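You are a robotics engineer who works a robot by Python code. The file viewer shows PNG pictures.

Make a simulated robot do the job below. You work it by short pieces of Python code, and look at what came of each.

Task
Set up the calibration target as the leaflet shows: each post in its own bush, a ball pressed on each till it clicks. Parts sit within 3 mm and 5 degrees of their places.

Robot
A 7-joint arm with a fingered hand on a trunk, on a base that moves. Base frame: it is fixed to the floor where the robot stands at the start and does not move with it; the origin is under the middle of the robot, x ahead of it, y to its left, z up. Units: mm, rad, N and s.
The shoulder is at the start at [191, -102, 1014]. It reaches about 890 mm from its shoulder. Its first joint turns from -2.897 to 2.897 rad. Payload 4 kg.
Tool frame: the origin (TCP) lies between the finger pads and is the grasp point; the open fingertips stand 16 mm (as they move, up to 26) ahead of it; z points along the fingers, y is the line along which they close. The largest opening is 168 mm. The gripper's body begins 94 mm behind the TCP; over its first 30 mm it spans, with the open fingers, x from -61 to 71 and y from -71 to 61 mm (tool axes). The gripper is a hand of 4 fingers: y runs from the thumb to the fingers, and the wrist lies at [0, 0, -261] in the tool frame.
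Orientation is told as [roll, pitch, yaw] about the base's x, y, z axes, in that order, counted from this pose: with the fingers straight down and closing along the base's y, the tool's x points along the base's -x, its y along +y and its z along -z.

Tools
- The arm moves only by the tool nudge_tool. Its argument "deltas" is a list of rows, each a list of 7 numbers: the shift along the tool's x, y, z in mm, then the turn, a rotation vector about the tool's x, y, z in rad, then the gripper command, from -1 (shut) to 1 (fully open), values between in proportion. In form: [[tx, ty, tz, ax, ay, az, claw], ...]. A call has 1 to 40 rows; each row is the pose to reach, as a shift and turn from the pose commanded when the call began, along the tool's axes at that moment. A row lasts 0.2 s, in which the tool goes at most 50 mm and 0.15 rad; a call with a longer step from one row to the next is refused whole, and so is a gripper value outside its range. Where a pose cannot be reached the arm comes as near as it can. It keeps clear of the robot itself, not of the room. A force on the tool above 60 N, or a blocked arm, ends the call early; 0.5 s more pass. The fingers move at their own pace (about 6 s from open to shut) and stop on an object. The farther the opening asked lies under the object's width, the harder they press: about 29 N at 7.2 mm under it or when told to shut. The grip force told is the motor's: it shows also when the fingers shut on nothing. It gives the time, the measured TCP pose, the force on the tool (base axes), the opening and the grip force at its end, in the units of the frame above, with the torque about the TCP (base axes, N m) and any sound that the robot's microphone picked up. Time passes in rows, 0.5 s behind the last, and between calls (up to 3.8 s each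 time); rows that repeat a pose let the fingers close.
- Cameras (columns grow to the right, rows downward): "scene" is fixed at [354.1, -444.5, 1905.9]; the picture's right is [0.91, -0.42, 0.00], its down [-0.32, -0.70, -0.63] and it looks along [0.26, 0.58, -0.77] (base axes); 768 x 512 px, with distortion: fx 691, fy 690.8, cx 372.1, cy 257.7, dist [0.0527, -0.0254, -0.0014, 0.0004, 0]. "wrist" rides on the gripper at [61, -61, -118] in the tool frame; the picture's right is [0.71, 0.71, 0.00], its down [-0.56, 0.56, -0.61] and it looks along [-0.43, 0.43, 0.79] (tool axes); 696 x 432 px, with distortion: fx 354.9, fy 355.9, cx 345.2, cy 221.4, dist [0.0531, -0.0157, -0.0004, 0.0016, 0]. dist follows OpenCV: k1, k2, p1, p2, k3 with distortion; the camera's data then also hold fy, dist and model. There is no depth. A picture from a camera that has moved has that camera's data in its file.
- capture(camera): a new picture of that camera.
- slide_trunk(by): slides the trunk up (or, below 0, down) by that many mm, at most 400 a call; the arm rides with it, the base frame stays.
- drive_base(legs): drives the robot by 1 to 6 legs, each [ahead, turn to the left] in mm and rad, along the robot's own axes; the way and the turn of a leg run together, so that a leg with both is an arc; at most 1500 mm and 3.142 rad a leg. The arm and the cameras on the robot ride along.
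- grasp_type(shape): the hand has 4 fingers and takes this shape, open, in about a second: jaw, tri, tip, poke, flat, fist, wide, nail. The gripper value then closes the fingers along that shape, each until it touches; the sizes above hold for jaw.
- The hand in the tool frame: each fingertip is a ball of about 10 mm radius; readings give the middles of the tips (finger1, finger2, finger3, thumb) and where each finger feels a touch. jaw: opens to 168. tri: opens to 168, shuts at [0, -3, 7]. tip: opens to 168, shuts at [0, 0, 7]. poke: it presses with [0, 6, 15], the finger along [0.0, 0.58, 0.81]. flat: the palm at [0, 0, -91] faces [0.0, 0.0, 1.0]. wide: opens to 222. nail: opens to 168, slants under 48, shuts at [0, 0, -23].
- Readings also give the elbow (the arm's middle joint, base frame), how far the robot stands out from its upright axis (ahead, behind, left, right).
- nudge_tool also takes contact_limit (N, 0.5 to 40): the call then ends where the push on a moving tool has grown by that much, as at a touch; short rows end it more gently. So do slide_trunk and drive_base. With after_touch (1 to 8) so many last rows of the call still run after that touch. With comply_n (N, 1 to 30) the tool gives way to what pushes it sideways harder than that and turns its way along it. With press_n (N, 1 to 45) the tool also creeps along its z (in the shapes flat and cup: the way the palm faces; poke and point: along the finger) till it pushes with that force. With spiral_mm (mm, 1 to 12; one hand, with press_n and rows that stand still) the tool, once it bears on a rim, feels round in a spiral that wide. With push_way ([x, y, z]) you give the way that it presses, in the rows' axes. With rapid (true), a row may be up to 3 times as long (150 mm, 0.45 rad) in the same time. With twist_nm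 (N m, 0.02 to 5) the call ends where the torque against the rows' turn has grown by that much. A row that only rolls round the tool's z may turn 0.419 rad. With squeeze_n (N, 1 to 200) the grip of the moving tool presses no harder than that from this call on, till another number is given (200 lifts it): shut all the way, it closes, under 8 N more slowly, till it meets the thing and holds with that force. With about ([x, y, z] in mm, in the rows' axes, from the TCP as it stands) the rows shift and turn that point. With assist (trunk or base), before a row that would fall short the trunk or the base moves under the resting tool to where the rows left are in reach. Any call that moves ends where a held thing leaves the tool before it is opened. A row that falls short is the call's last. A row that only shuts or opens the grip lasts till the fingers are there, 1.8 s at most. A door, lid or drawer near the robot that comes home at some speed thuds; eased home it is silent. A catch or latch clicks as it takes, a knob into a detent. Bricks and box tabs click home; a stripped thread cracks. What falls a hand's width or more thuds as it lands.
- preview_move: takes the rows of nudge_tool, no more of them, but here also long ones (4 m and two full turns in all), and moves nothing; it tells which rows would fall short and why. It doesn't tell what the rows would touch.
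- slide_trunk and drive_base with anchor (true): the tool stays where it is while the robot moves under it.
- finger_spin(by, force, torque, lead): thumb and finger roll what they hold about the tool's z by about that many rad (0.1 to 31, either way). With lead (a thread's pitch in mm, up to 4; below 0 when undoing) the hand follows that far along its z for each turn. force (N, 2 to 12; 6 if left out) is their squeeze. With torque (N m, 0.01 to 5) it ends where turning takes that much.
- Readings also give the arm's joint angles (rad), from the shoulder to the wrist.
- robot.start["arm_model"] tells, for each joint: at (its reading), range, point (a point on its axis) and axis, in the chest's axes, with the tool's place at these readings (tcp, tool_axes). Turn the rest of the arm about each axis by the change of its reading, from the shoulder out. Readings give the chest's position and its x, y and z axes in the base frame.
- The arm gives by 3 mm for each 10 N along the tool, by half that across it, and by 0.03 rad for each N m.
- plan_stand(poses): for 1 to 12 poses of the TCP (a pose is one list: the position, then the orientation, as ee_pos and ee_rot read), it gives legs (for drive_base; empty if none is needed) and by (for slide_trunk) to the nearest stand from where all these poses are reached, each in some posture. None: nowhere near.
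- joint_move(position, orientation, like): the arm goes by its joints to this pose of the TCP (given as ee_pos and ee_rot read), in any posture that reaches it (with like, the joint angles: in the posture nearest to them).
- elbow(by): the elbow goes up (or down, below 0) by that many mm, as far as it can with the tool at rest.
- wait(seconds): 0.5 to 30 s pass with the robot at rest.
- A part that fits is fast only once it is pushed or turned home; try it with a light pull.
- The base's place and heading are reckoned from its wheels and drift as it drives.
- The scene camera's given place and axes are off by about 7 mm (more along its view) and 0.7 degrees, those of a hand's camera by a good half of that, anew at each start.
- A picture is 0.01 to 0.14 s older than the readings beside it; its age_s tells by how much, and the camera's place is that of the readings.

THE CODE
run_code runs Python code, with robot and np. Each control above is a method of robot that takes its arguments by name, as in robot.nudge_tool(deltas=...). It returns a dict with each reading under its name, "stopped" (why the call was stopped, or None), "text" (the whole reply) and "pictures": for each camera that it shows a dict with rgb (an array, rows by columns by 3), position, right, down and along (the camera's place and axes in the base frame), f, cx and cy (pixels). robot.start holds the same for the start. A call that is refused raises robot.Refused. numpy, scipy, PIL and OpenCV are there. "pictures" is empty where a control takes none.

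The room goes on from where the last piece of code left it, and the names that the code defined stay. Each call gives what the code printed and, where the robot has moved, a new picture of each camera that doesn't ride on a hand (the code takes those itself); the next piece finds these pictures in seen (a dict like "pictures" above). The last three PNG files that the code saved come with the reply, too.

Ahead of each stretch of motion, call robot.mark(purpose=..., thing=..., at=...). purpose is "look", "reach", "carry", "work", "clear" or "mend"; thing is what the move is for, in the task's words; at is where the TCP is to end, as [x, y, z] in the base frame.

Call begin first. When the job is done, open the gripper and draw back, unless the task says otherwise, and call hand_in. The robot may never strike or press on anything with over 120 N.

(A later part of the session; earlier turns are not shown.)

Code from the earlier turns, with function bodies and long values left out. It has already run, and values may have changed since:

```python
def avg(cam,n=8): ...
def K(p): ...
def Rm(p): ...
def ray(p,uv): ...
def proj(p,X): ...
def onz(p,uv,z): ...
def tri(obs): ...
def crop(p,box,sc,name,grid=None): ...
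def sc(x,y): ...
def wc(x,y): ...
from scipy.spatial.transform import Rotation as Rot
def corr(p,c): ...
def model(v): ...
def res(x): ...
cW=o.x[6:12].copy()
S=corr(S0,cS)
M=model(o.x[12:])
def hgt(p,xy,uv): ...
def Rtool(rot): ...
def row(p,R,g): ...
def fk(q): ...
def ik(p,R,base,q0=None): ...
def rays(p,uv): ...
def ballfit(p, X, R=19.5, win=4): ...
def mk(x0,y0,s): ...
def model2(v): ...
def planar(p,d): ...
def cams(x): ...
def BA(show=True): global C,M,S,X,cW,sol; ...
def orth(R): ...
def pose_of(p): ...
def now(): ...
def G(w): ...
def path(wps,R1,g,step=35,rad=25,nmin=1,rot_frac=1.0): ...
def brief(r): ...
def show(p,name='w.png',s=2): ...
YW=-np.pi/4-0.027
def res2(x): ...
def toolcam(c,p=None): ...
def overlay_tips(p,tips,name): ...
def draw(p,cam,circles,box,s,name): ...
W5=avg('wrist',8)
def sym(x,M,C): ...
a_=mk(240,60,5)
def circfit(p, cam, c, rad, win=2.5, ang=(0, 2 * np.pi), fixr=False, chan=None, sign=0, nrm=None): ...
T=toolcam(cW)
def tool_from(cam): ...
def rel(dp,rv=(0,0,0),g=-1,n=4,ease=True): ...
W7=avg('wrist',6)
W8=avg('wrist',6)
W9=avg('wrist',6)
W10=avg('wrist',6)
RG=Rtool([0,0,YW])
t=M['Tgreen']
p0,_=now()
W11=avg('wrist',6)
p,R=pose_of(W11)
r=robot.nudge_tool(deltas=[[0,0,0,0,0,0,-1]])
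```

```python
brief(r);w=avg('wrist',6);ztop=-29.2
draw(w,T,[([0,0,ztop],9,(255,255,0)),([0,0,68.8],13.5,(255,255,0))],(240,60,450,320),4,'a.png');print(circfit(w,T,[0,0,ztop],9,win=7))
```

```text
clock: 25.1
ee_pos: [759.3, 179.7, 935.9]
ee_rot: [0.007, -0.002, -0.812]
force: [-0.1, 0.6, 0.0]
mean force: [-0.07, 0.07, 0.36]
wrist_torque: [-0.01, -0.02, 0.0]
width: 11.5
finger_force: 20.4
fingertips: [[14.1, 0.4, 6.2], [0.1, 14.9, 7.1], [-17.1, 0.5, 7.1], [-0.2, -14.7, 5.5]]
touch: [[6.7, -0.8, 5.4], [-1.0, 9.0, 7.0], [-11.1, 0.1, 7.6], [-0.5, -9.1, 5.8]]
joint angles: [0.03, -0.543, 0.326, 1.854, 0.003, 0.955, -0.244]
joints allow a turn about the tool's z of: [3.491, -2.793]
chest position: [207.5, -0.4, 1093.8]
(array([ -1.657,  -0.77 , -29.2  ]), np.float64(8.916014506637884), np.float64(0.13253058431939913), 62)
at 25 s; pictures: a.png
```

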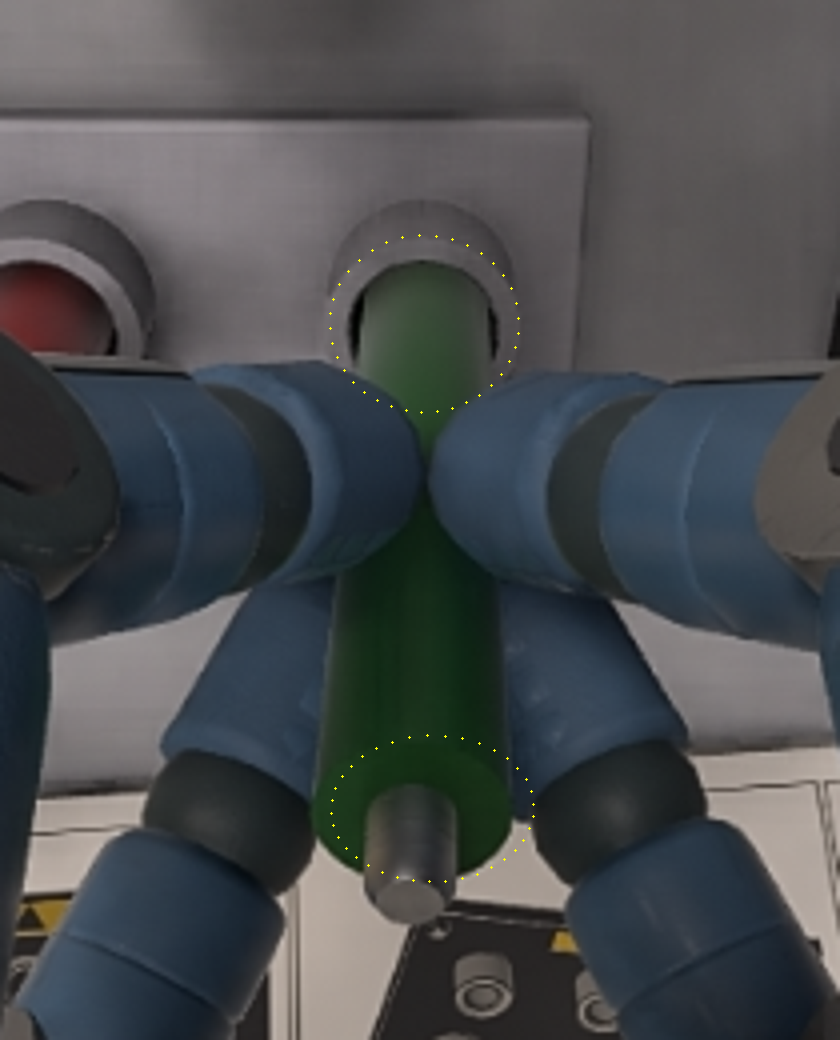

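```python
def upright(top,bot,R=None):
    R=RG if R is None else R
    a=R@(np.array(top)-np.array(bot));a/=np.linalg.norm(a);return Rot.from_rotvec(np.cross(a,[0,0,1])).as_matrix()@R
def postlook(ztop,L,bush):
    w=avg('wrist',8);s=avg('scene',8);p,R=pose_of(w);c=corr(w,cW)
    try:
        top=circfit(w,T,[0,0,ztop],9,win=7);print('top',top)
        bot=circfit(w,T,[0,0,ztop+L-2],9,win=3,ang=(-np.pi/4-1.4,-np.pi/4+1.4),fixr=True);print('bot',bot)
        b=circfit(w,c,M[bush]+OFF,16,win=4);print('bush',b)
        print('tcp',p,'top',p+R@top[0],'bottom',p+R@bot[0]);cs=[(b[0],16,(255,255,0)),(p+R@bot[0],9,(255,0,255))]
    except Exception as e: print(e);cs=[]
    u=proj(c,M[bush])[0].astype(int)
    draw(w,c,cs,(u[0]-50,u[1]-45,u[0]+50,u[1]+55),9,'a.png')
    u=proj(S,M[bush])[0].astype(int);crop(s,(u[0]-35,u[1]-55,u[0]+35,u[1]+20),11,'b.png');show(w)
    return w,s
OFF=np.array([0.6,0,0]);p0,_=now();zb=ztop+110
R1=upright([-1.66,-.77,ztop],[0,0,69]);t=M['ML']+OFF;t[2]=887;t=t-R1@[0.2,0.1,zb]
robot.mark(purpose='carry',thing='green post',at=t.tolist())
r=robot.nudge_tool(deltas=path([[p0[0],p0[1],990],[658,325,990],[660,390,988],[t[0],t[1],984],t],R1,-1,step=32));brief(r)
W12,S12=postlook(ztop,110,'ML')
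```

```text
clock: 28.6
ee_pos: [688.8, 430.3, 967.0]
ee_rot: [-0.016, -0.015, -0.815]
force: [-0.6, -0.1, -0.3]
wrist_torque: [0.0, 0.01, -0.01]
width: 11.6
finger_force: 28.9
fingertips: [[13.0, -0.1, 6.4], [0.1, 14.9, 7.1], [-17.1, 0.5, 7.1], [-0.2, -14.7, 5.5]]
touch: [[6.9, 0.5, 6.0], [-1.6, 9.0, 6.6], [-10.2, 0.7, 7.1], [-1.3, -9.7, 6.0]]
joint angles: [-0.445, -0.483, 0.578, 1.351, 0.031, 1.229, 0.145]
joints allow a turn about the tool's z of: [2.967, -3.142]
chest position: [207.6, -0.2, 1093.8]
top (array([ -1.956,  -0.64 , -29.2  ]), np.float64(8.942727441217057), np.float64(0.09470173918478864), 69)
bot (array([ 1.274, -0.911, 78.8  ]), 9, np.float64(0.05587731174402144), 72)
bush (array([686.983, 430.79 , 881.643]), np.float64(16.00740405999859), np.float64(0.058348846697876766), 57)
tcp [688.893 429.918 967.489] top [689.836 428.639 996.718] bottom [687.192 428.649 888.702]
at 29 s; pictures: scene, a.png, b.png, w.png
```

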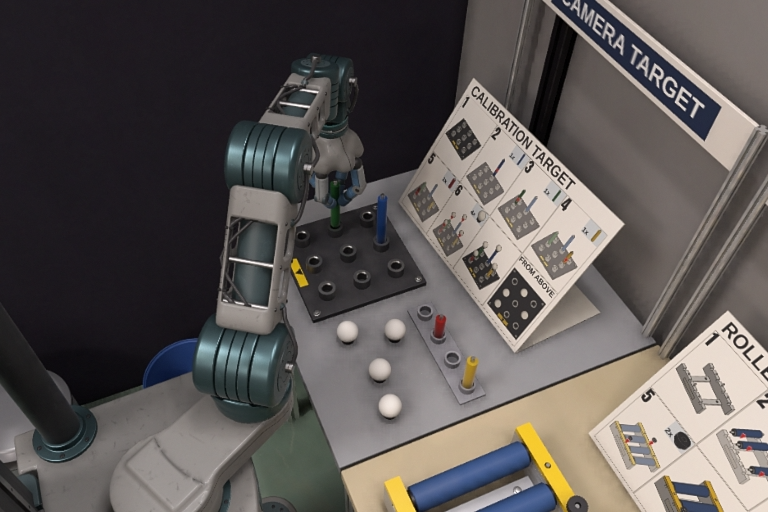

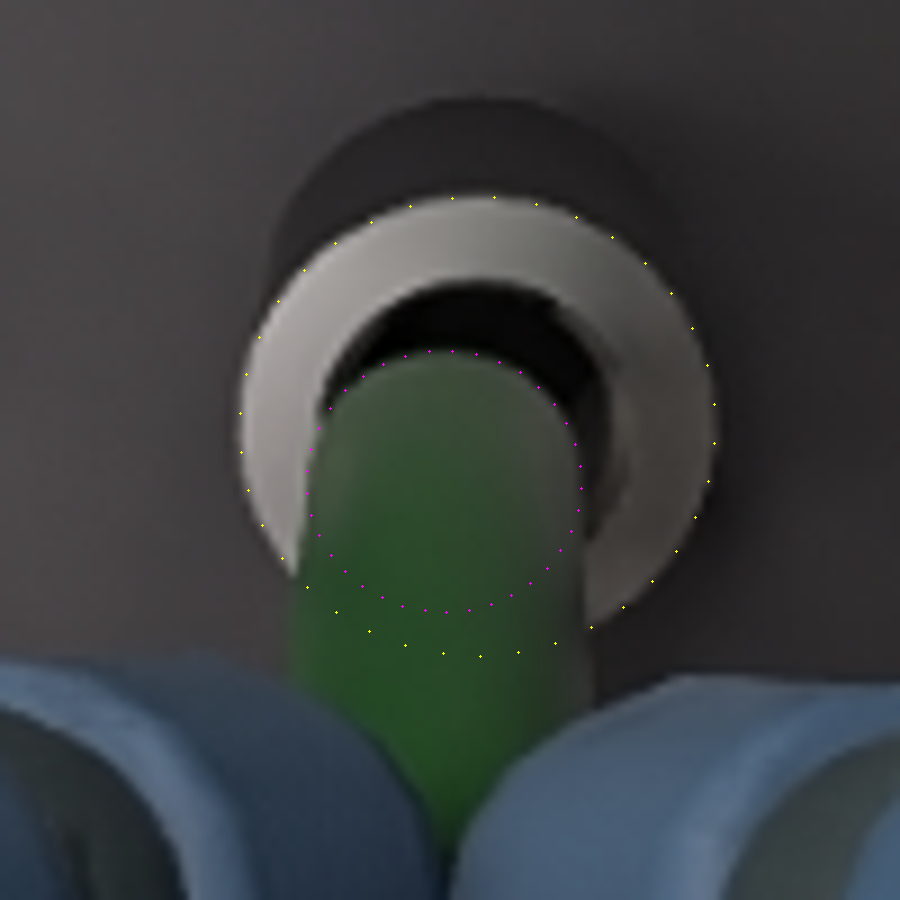

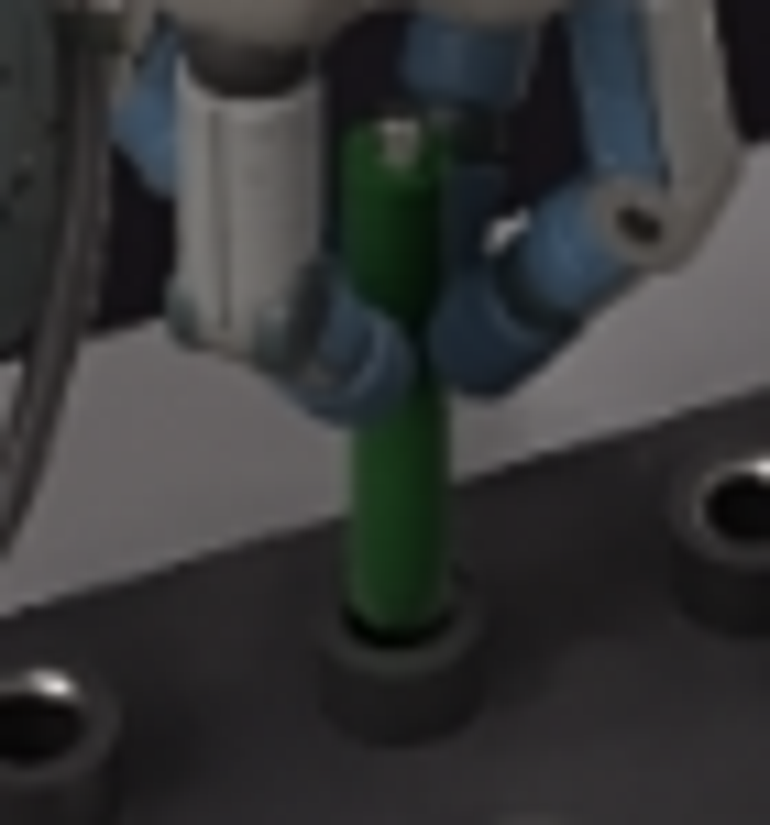

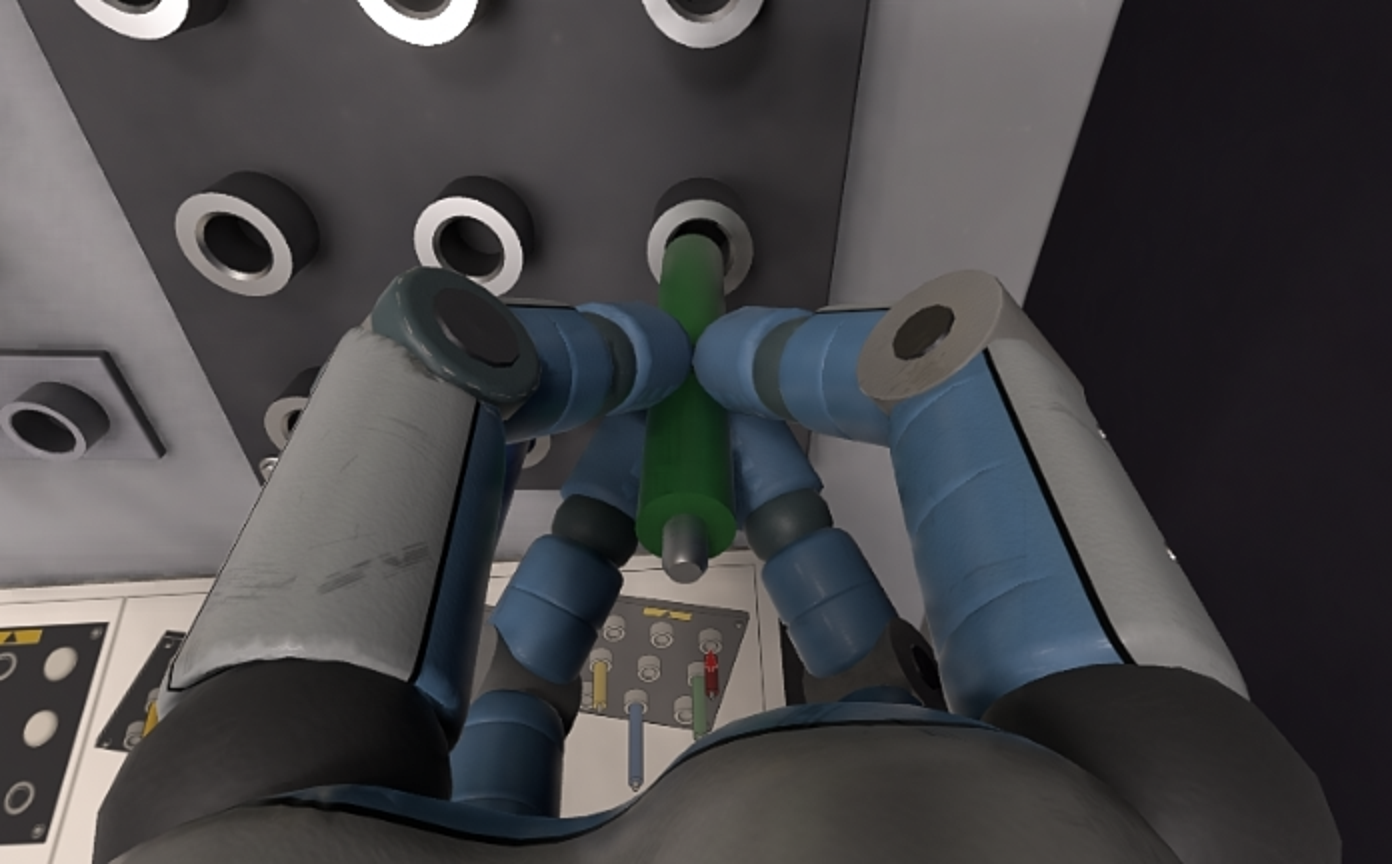

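```python
def insert(dxy,rv,z1,z2,lim,g=-1,n=6):
    _,Rc=now();rv=np.array(rv,float);rows=[]
    for f,z in [(.6,z1*.3),(1,z1*.6),(1,z1)]+[(1,z1+(z2-z1)*k/n) for k in range(1,n+1)]:
        rows.append([float(v) for v in np.r_[Rc.T@np.array([dxy[0]*f,dxy[1]*f,-z]),Rc.T@rv*f,g]])
    return robot.nudge_tool(deltas=rows,contact_limit=lim)
robot.mark(purpose='work',thing='green post',at=[687,432,942])
r=insert([-1.6,2.0],[0,-0.028,0],3,36,12);brief(r)
w=avg('wrist',6);print(pose_of(w)[0],circfit(w,T,[-1.9,-.6,ztop],9,win=7));crop(w,(240,60,450,320),4,'a.png')
```

```text
clock: 31.2
ee_pos: [685.8, 433.2, 941.4]
ee_rot: [0.008, -0.037, -0.813]
force: [0.4, -0.6, 1.7]
wrist_torque: [-0.05, 0.02, -0.01]
width: 11.9
finger_force: 29.1
fingertips: [[13.0, -0.1, 6.4], [-0.2, 13.9, 7.6], [-17.1, 0.5, 7.1], [-0.2, -14.7, 5.5]]
touch: [[6.9, -0.9, 6.5], [-0.9, 9.1, 6.8], [-11.0, 0.6, 7.1], [-1.5, -9.5, 5.4]]
joint angles: [-0.443, -0.517, 0.593, 1.417, 0.086, 1.127, 0.129]
joints allow a turn about the tool's z of: [2.967, -3.142]
chest position: [207.3, -0.6, 1093.7]
stopped in row 9: the force on the tool changed by as much as was asked; the commanded pose now lies on the row's line, as far along as the tool got
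[687.511 432.666 942.191] (array([ -2.413,  -0.15 , -29.2  ]), np.float64(8.918832177413153), np.float64(0.09713698271848425), 72)
at 31 s; pictures: scene, a.png
```

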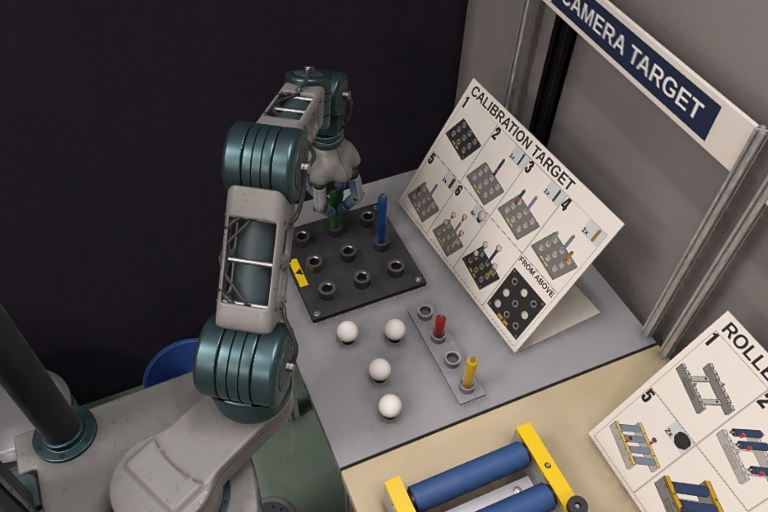

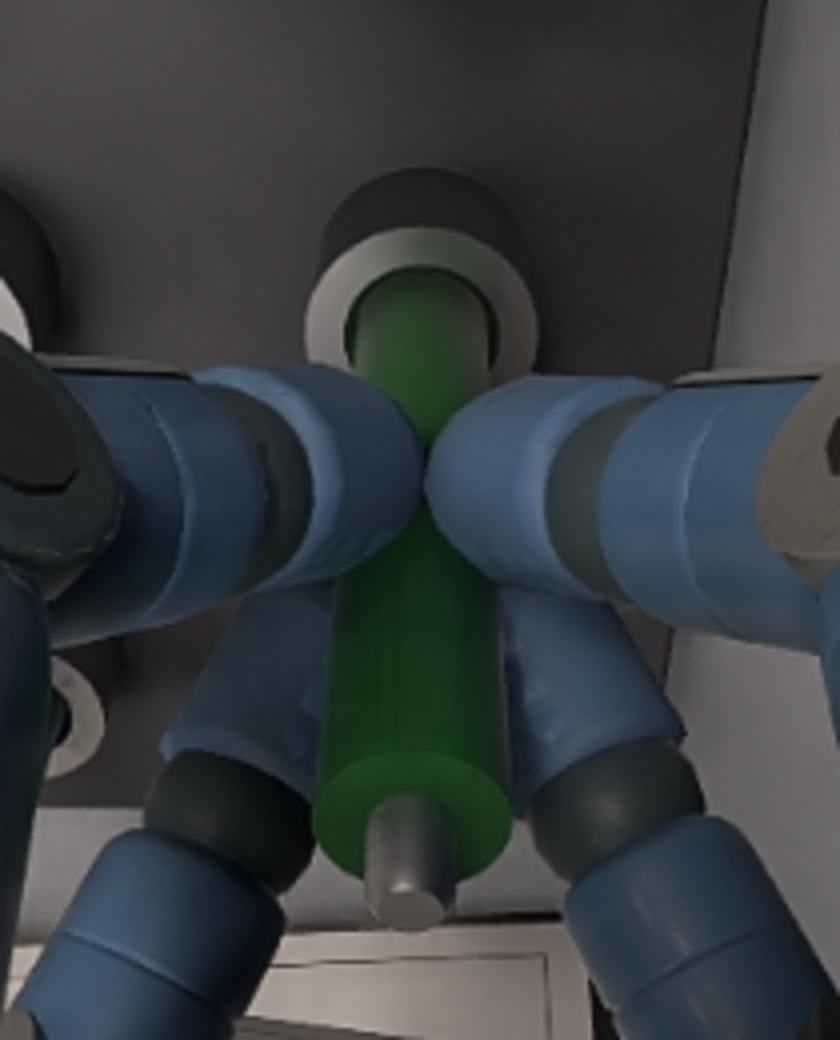

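```python
robot.mark(purpose='clear',thing='green post',at=[687,432,1040])
r=robot.nudge_tool(deltas=[[0,0,0,0,0,0,G(38)]]);print(r['ee_pos'],r['force'],r['width'])
W13=avg('wrist',6)
def gopost(k,wps,dz=29,w=38):
    t=M['T'+k];robot.mark(purpose='reach',thing=k+' post',at=[float(t[0]),float(t[1]),float(t[2]-dz)])
    r=robot.nudge_tool(deltas=path(wps+[[t[0]+.3,t[1],t[2]-dz]],RG,G(w),step=34,rad=22));brief(r)
    w=avg('wrist',6);p,R=pose_of(w);print(p)
    draw(w,T,[([0,0,p[2]-t[2]],9,(255,255,0)),([0,0,p[2]-867.7],13.5,(255,255,0))],(240,60,450,320),4,'a.png')
    print(circfit(w,T,[0,0,p[2]-t[2]],9,win=7));show(w);return w
p0,_=now();t=M['Tyellow']
W14=gopost('yellow',[[p0[0],p0[1],1045],[700,280,1045],[t[0],t[1],1010]])
```

```text
[685.8, 433.3, 940.9] [0.1, -0.3, 0.0] 38.7
clock: 37.9
ee_pos: [755.2, 17.3, 911.1]
ee_rot: [-0.002, -0.005, -0.81]
force: [-0.5, -0.4, 0.9]
wrist_torque: [0.0, 0.03, 0.01]
width: 38.4
finger_force: 0.0
fingertips: [[29.3, 0.2, 6.6], [0.0, 28.7, 6.7], [-28.9, -0.4, 6.4], [-0.4, -27.5, 5.6]]
joint angles: [0.251, -0.428, 0.241, 2.075, 0.007, 0.824, -0.586]
joints allow a turn about the tool's z of: [3.84, -2.443]
chest position: [207.5, -0.5, 1093.8]
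[755.879  17.42  911.561]
(array([  1.224,   0.308, -29.483]), np.float64(8.85598263286341), np.float64(0.061147839972789164), 72)
at 38 s; pictures: scene, a.png, w.png
```

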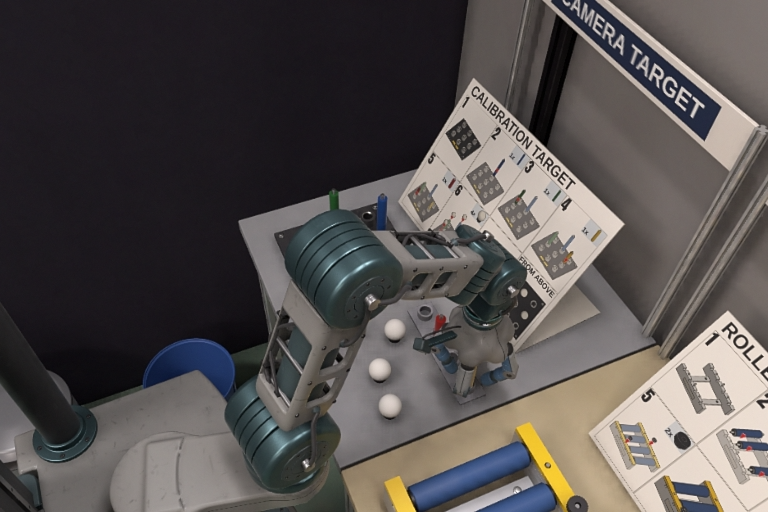

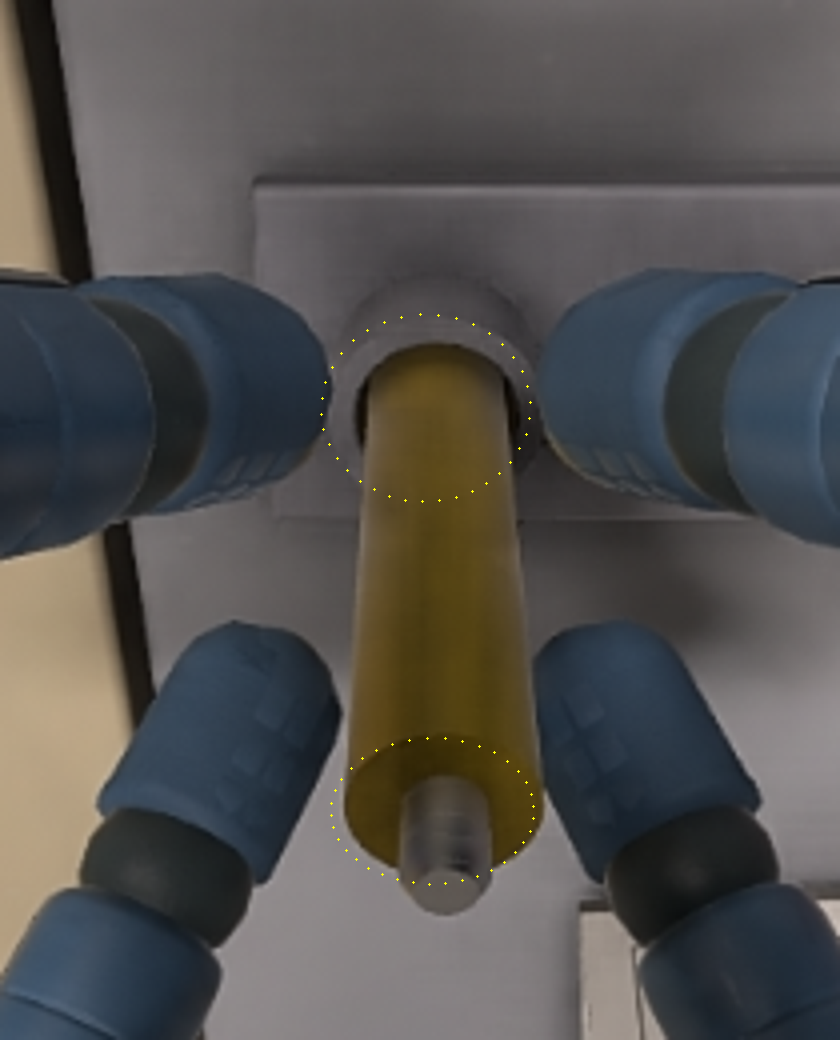

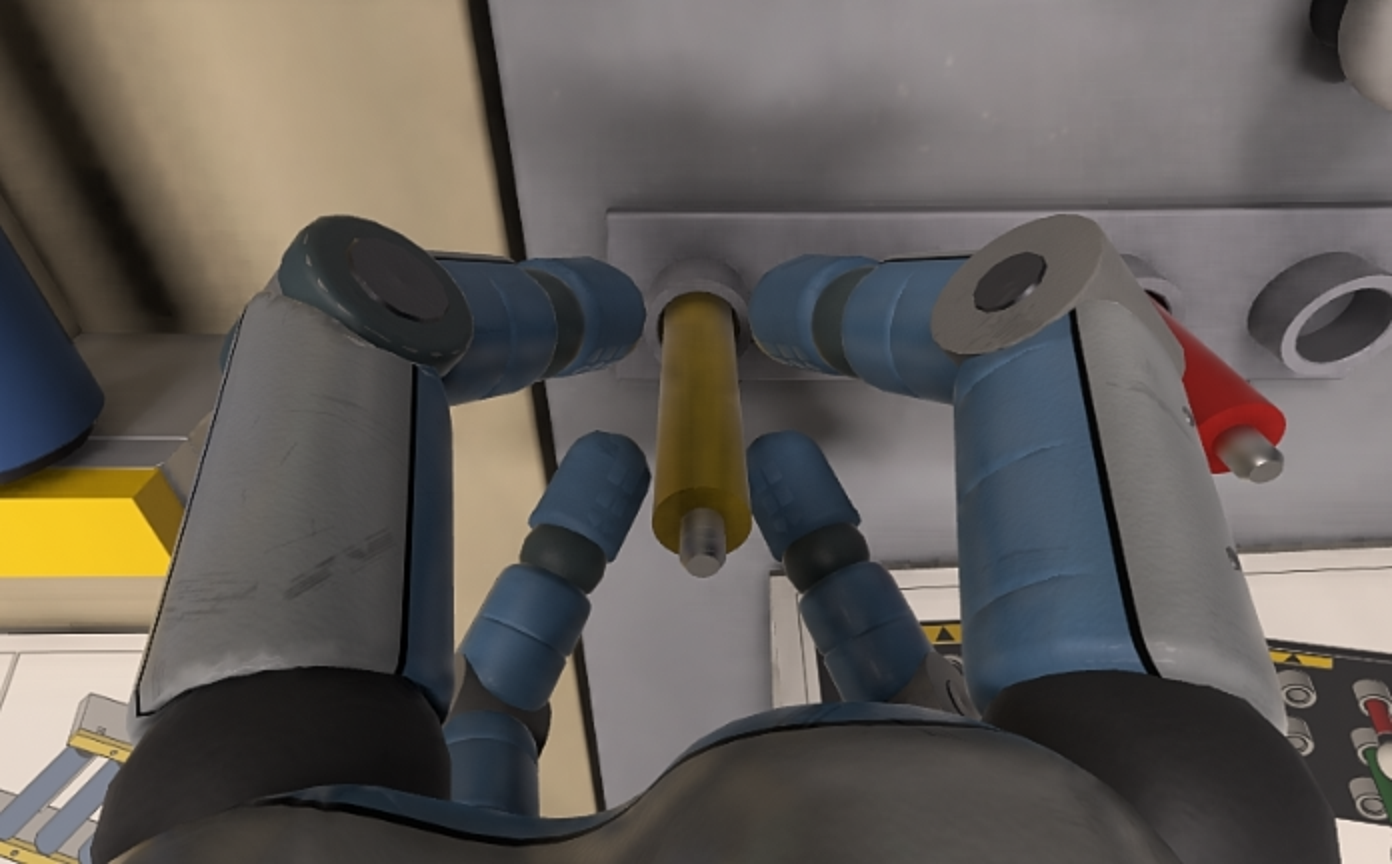

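```python
r=robot.nudge_tool(deltas=[[1.0,0.3,0,0,0,0,-1],[1.0,0.3,0,0,0,0,-1]]);print(r['clock'],r['width'],r['finger_force'],r['fingertips'],r.get('touch'))
w=avg('wrist',6);ztop=-29.5;top=circfit(w,T,[0,0,ztop],9,win=7);print(top)
draw(w,T,[(top[0],9,(255,255,0)),([0,0,43.8],13.5,(255,255,0))],(240,60,450,320),4,'a.png')
```

```text
38.8 18.8 0.0 [[18.7, -0.1, 6.5], [0.2, 17.7, 6.8], [-19.8, -0.5, 6.7], [-0.2, -19.3, 6.7]] None
(array([  0.073,  -0.391, -29.5  ]), np.float64(8.361962892603945), np.float64(0.4313994885206114), 45)
at 39 s; pictures: scene, a.png
```

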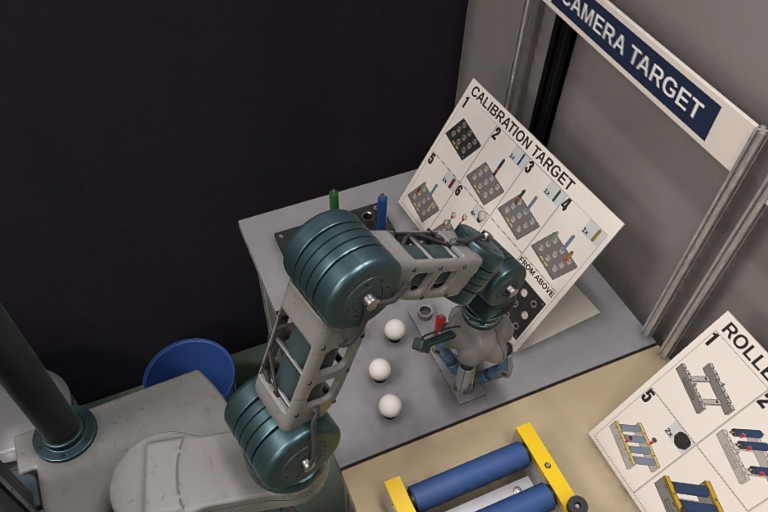

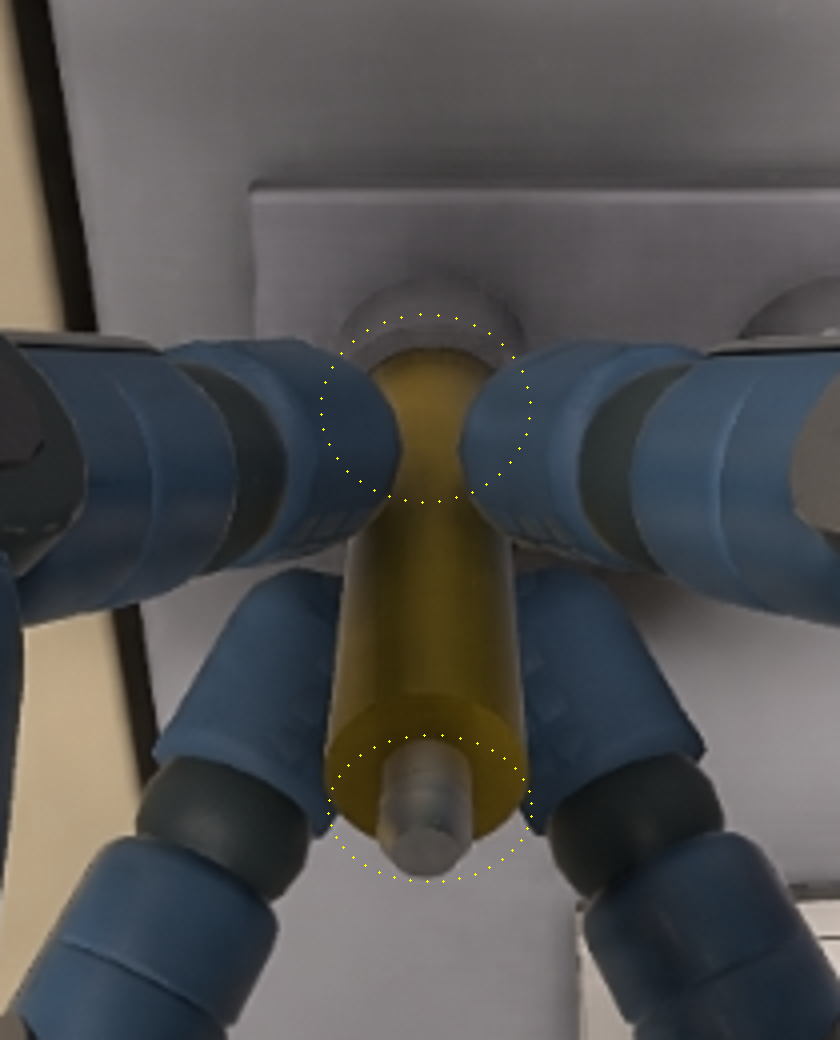

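```python
w=avg('wrist',6);top=circfit(w,T,[0,0,ztop],9,win=9);print(top,pose_of(w)[0])
draw(w,T,[([0,0,ztop],9,(255,255,0)),([0,0,43.8],13.5,(255,255,0))],(240,60,450,320),4,'a.png')
crop(avg('scene',6),(430,330,530,420),9,'b.png')
```

```text
(array([ -0.012,  -1.563, -29.5  ]), np.float64(7.532253329204613), np.float64(0.6269699409906937), 56) [753.353  16.983 913.038]
at 39 s; pictures: a.png, b.png
```

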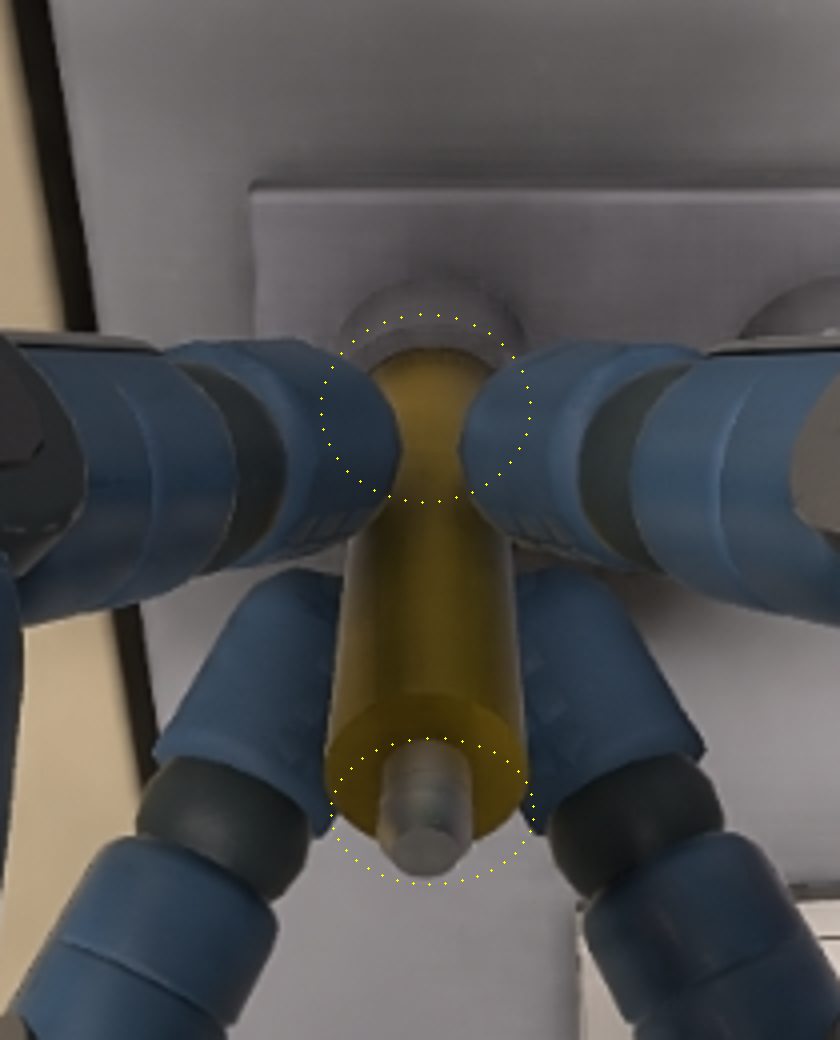

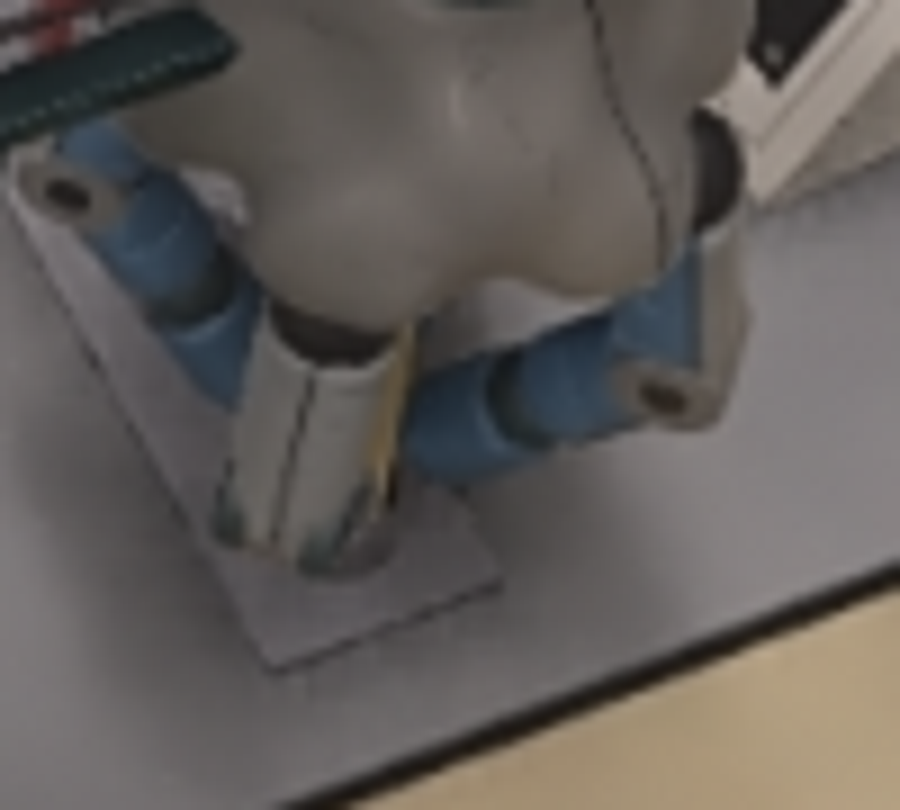

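```python
r=robot.nudge_tool(deltas=[[0,0,0,0,0,0,-1]]);brief(r)
w=avg('wrist',6);top=circfit(w,T,[0,0,ztop],9,win=9);print(top,pose_of(w)[0])
draw(w,T,[([0,0,ztop],9,(255,255,0)),([0,0,43.8],13.5,(255,255,0))],(240,60,450,320),4,'a.png')
```

```text
clock: 39.6
ee_pos: [755.0, 17.6, 910.4]
ee_rot: [0.0, -0.005, -0.81]
force: [0.1, 0.8, 0.4]
mean force: [0.59, 0.13, 0.33]
wrist_torque: [-0.01, 0.01, 0.02]
width: 16.6
finger_force: 29.4
fingertips: [[14.4, 0.4, 6.1], [-0.5, 14.7, 6.2], [-15.1, -0.5, 6.1], [-0.1, -14.8, 5.2]]
touch: [[8.7, -0.4, 6.2], [0.0, 8.7, 6.2], [-9.2, -0.4, 6.2], [0.0, -9.0, 5.3]]
joint angles: [0.25, -0.429, 0.239, 2.079, 0.007, 0.82, -0.585]
joints allow a turn about the tool's z of: [3.84, -2.443]
chest position: [207.5, -0.5, 1093.8]
(array([  1.712,  -1.777, -29.5  ]), np.float64(9.093633124082515), np.float64(0.09213259502229398), 69) [754.717  17.375 911.883]
at 40 s; pictures: scene, a.png
```

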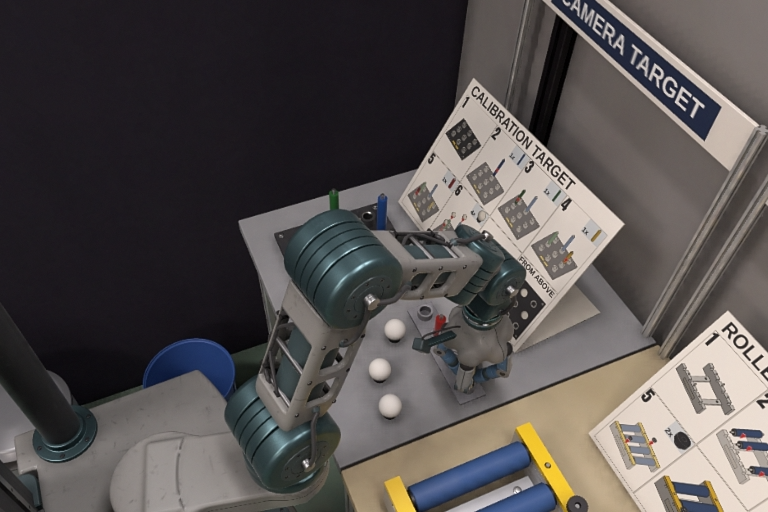

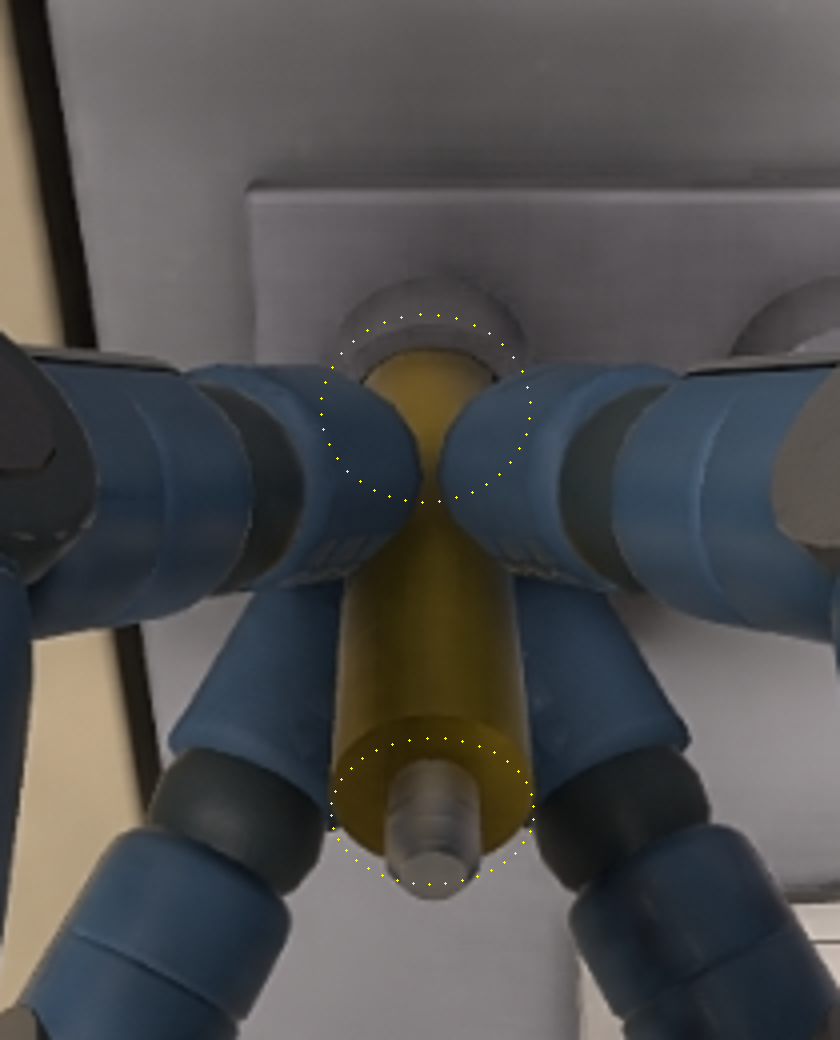

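```python
p0,_=now();zb=ztop+85
R1=upright([1.7,-1.78,ztop],[-1.9,1.7,zb]);t=M['MR']+OFF;t[2]=888;t=t-R1@[-1.9,1.7,zb]
robot.mark(purpose='carry',thing='yellow post',at=t.tolist())
r=robot.nudge_tool(deltas=path([[p0[0],p0[1],975],[712,125,976],[t[0]-2,t[1]-2,970],t],R1,-1,step=32));brief(r)
W15,S15=postlook(ztop,85,'MR')
```

```text
clock: 43.3
ee_pos: [685.9, 292.2, 943.5]
ee_rot: [-0.041, 0.044, -0.815]
force: [0.7, 0.0, -0.9]
wrist_torque: [0.0, -0.02, -0.02]
width: 16.3
finger_force: 29.1
fingertips: [[14.4, 0.4, 6.1], [-0.5, 14.7, 6.2], [-15.1, -0.5, 6.1], [-0.1, -14.8, 5.2]]
touch: [[8.8, -0.4, 5.1], [-0.2, 9.3, 6.6], [-9.5, 0.4, 6.3], [0.3, -9.4, 5.9]]
joint angles: [-0.25, -0.468, 0.305, 1.857, -0.084, 1.021, 0.033]
joints allow a turn about the tool's z of: [3.142, -3.142]
chest position: [207.4, -0.5, 1093.8]
top (array([  1.619,  -1.49 , -29.5  ]), np.float64(9.120322536383256), np.float64(0.10058277154052675), 69)
bot (array([ 0.189, -0.434, 53.5  ]), 9, np.float64(0.05472612347005068), 72)
bush (array([682.782, 291.724, 881.643]), np.float64(15.872379585592546), np.float64(0.05950411251101251), 46)
tcp [685.881 292.223 944.066] top [685.484 292.251 973.646] bottom [682.184 292.286 890.692]
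at 43 s; pictures: scene, a.png, b.png, w.png
```

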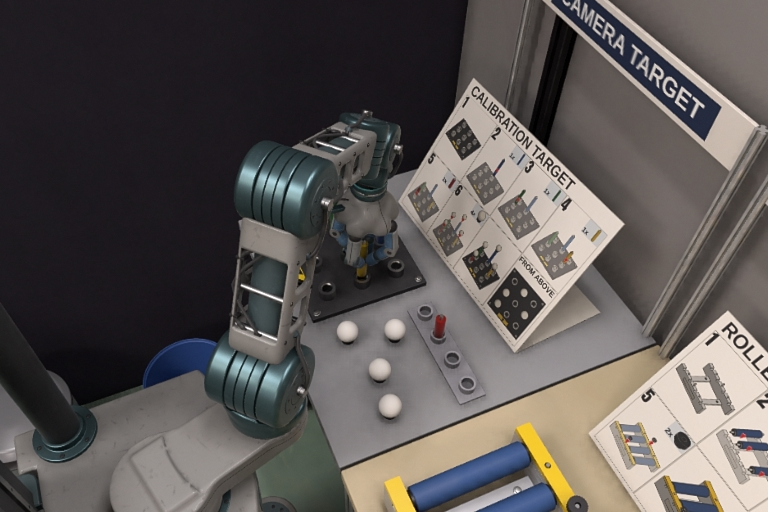

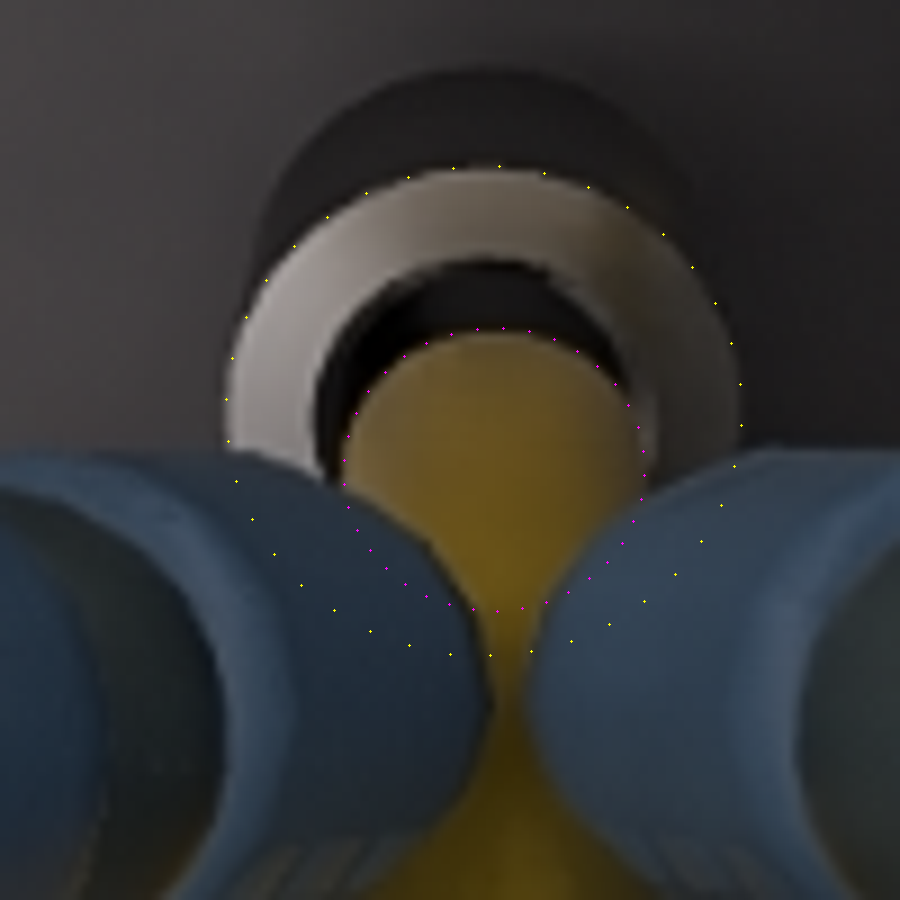

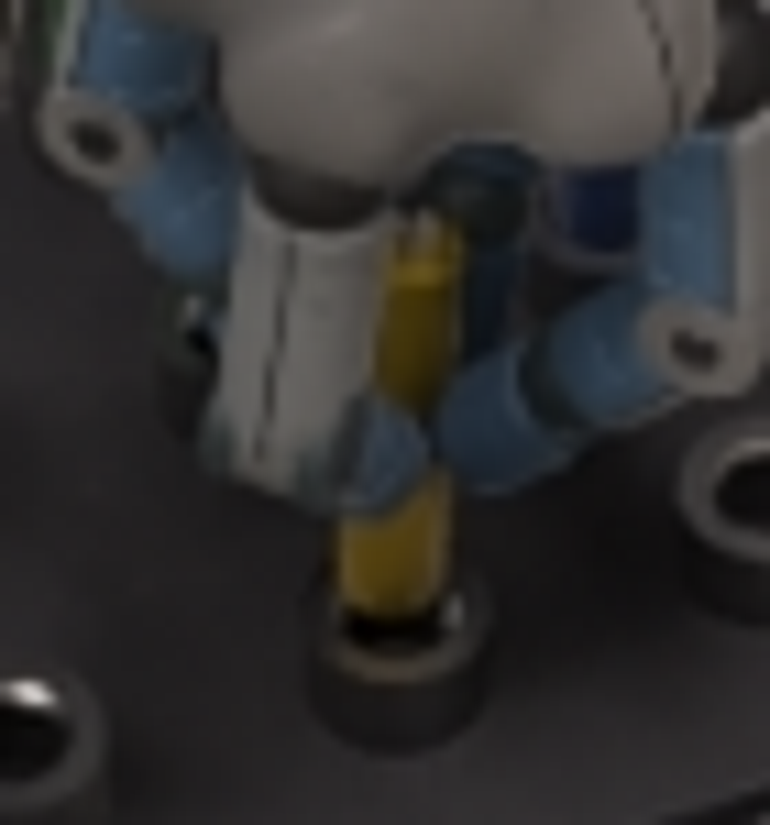

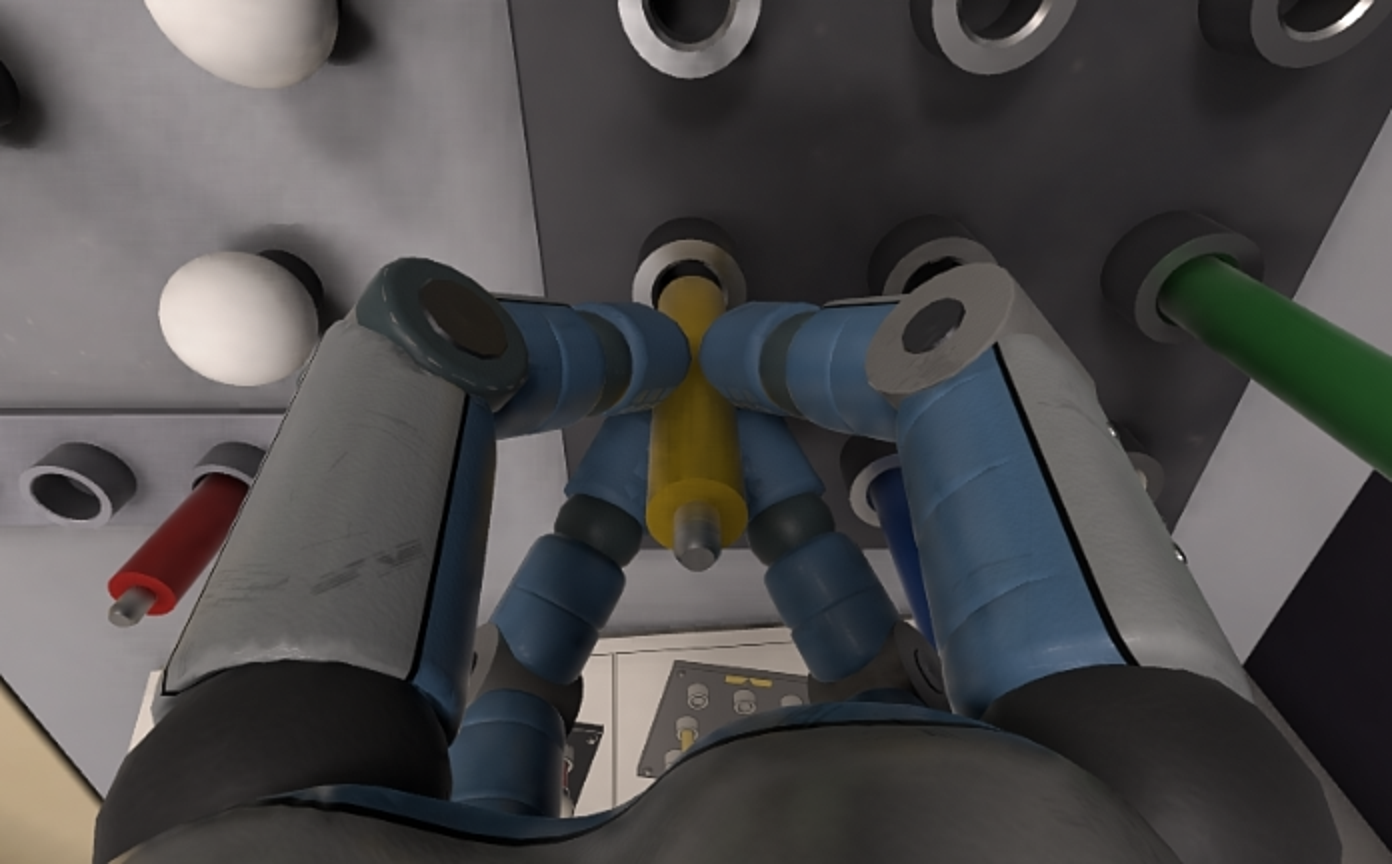

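```python
robot.mark(purpose='work',thing='yellow post',at=[684,291,917])
r=insert([-2.0,-0.55],[0,-0.047,0],4,38,12);brief(r)
w=avg('wrist',6);print(pose_of(w)[0],circfit(w,T,[1,-1,ztop],9,win=7));crop(w,(240,60,450,320),4,'a.png')
```

```text
clock: 45.9
ee_pos: [683.2, 291.1, 915.6]
ee_rot: [-0.004, 0.013, -0.811]
force: [-0.1, -0.6, 1.5]
wrist_torque: [0.01, 0.01, -0.02]
width: 16.9
finger_force: 28.7
fingertips: [[14.4, 0.4, 6.1], [-0.5, 14.7, 6.2], [-15.1, -0.5, 6.1], [-0.1, -14.8, 5.2]]
touch: [[8.7, -0.5, 6.3], [0.1, 8.3, 6.1], [-8.8, -0.2, 6.3], [-0.6, -8.1, 5.3]]
joint angles: [-0.25, -0.506, 0.314, 1.95, -0.023, 0.881, 0.017]
joints allow a turn about the tool's z of: [3.142, -3.142]
chest position: [207.5, -0.4, 1093.7]
stopped in row 9: the force on the tool changed by as much as was asked; the commanded pose now lies on the row's line, as far along as the tool got
[684.648 290.259 917.532] (array([  1.494,  -1.221, -29.5  ]), np.float64(9.081914433577568), np.float64(0.07965004320918823), 71)
at 46 s; pictures: scene, a.png
```

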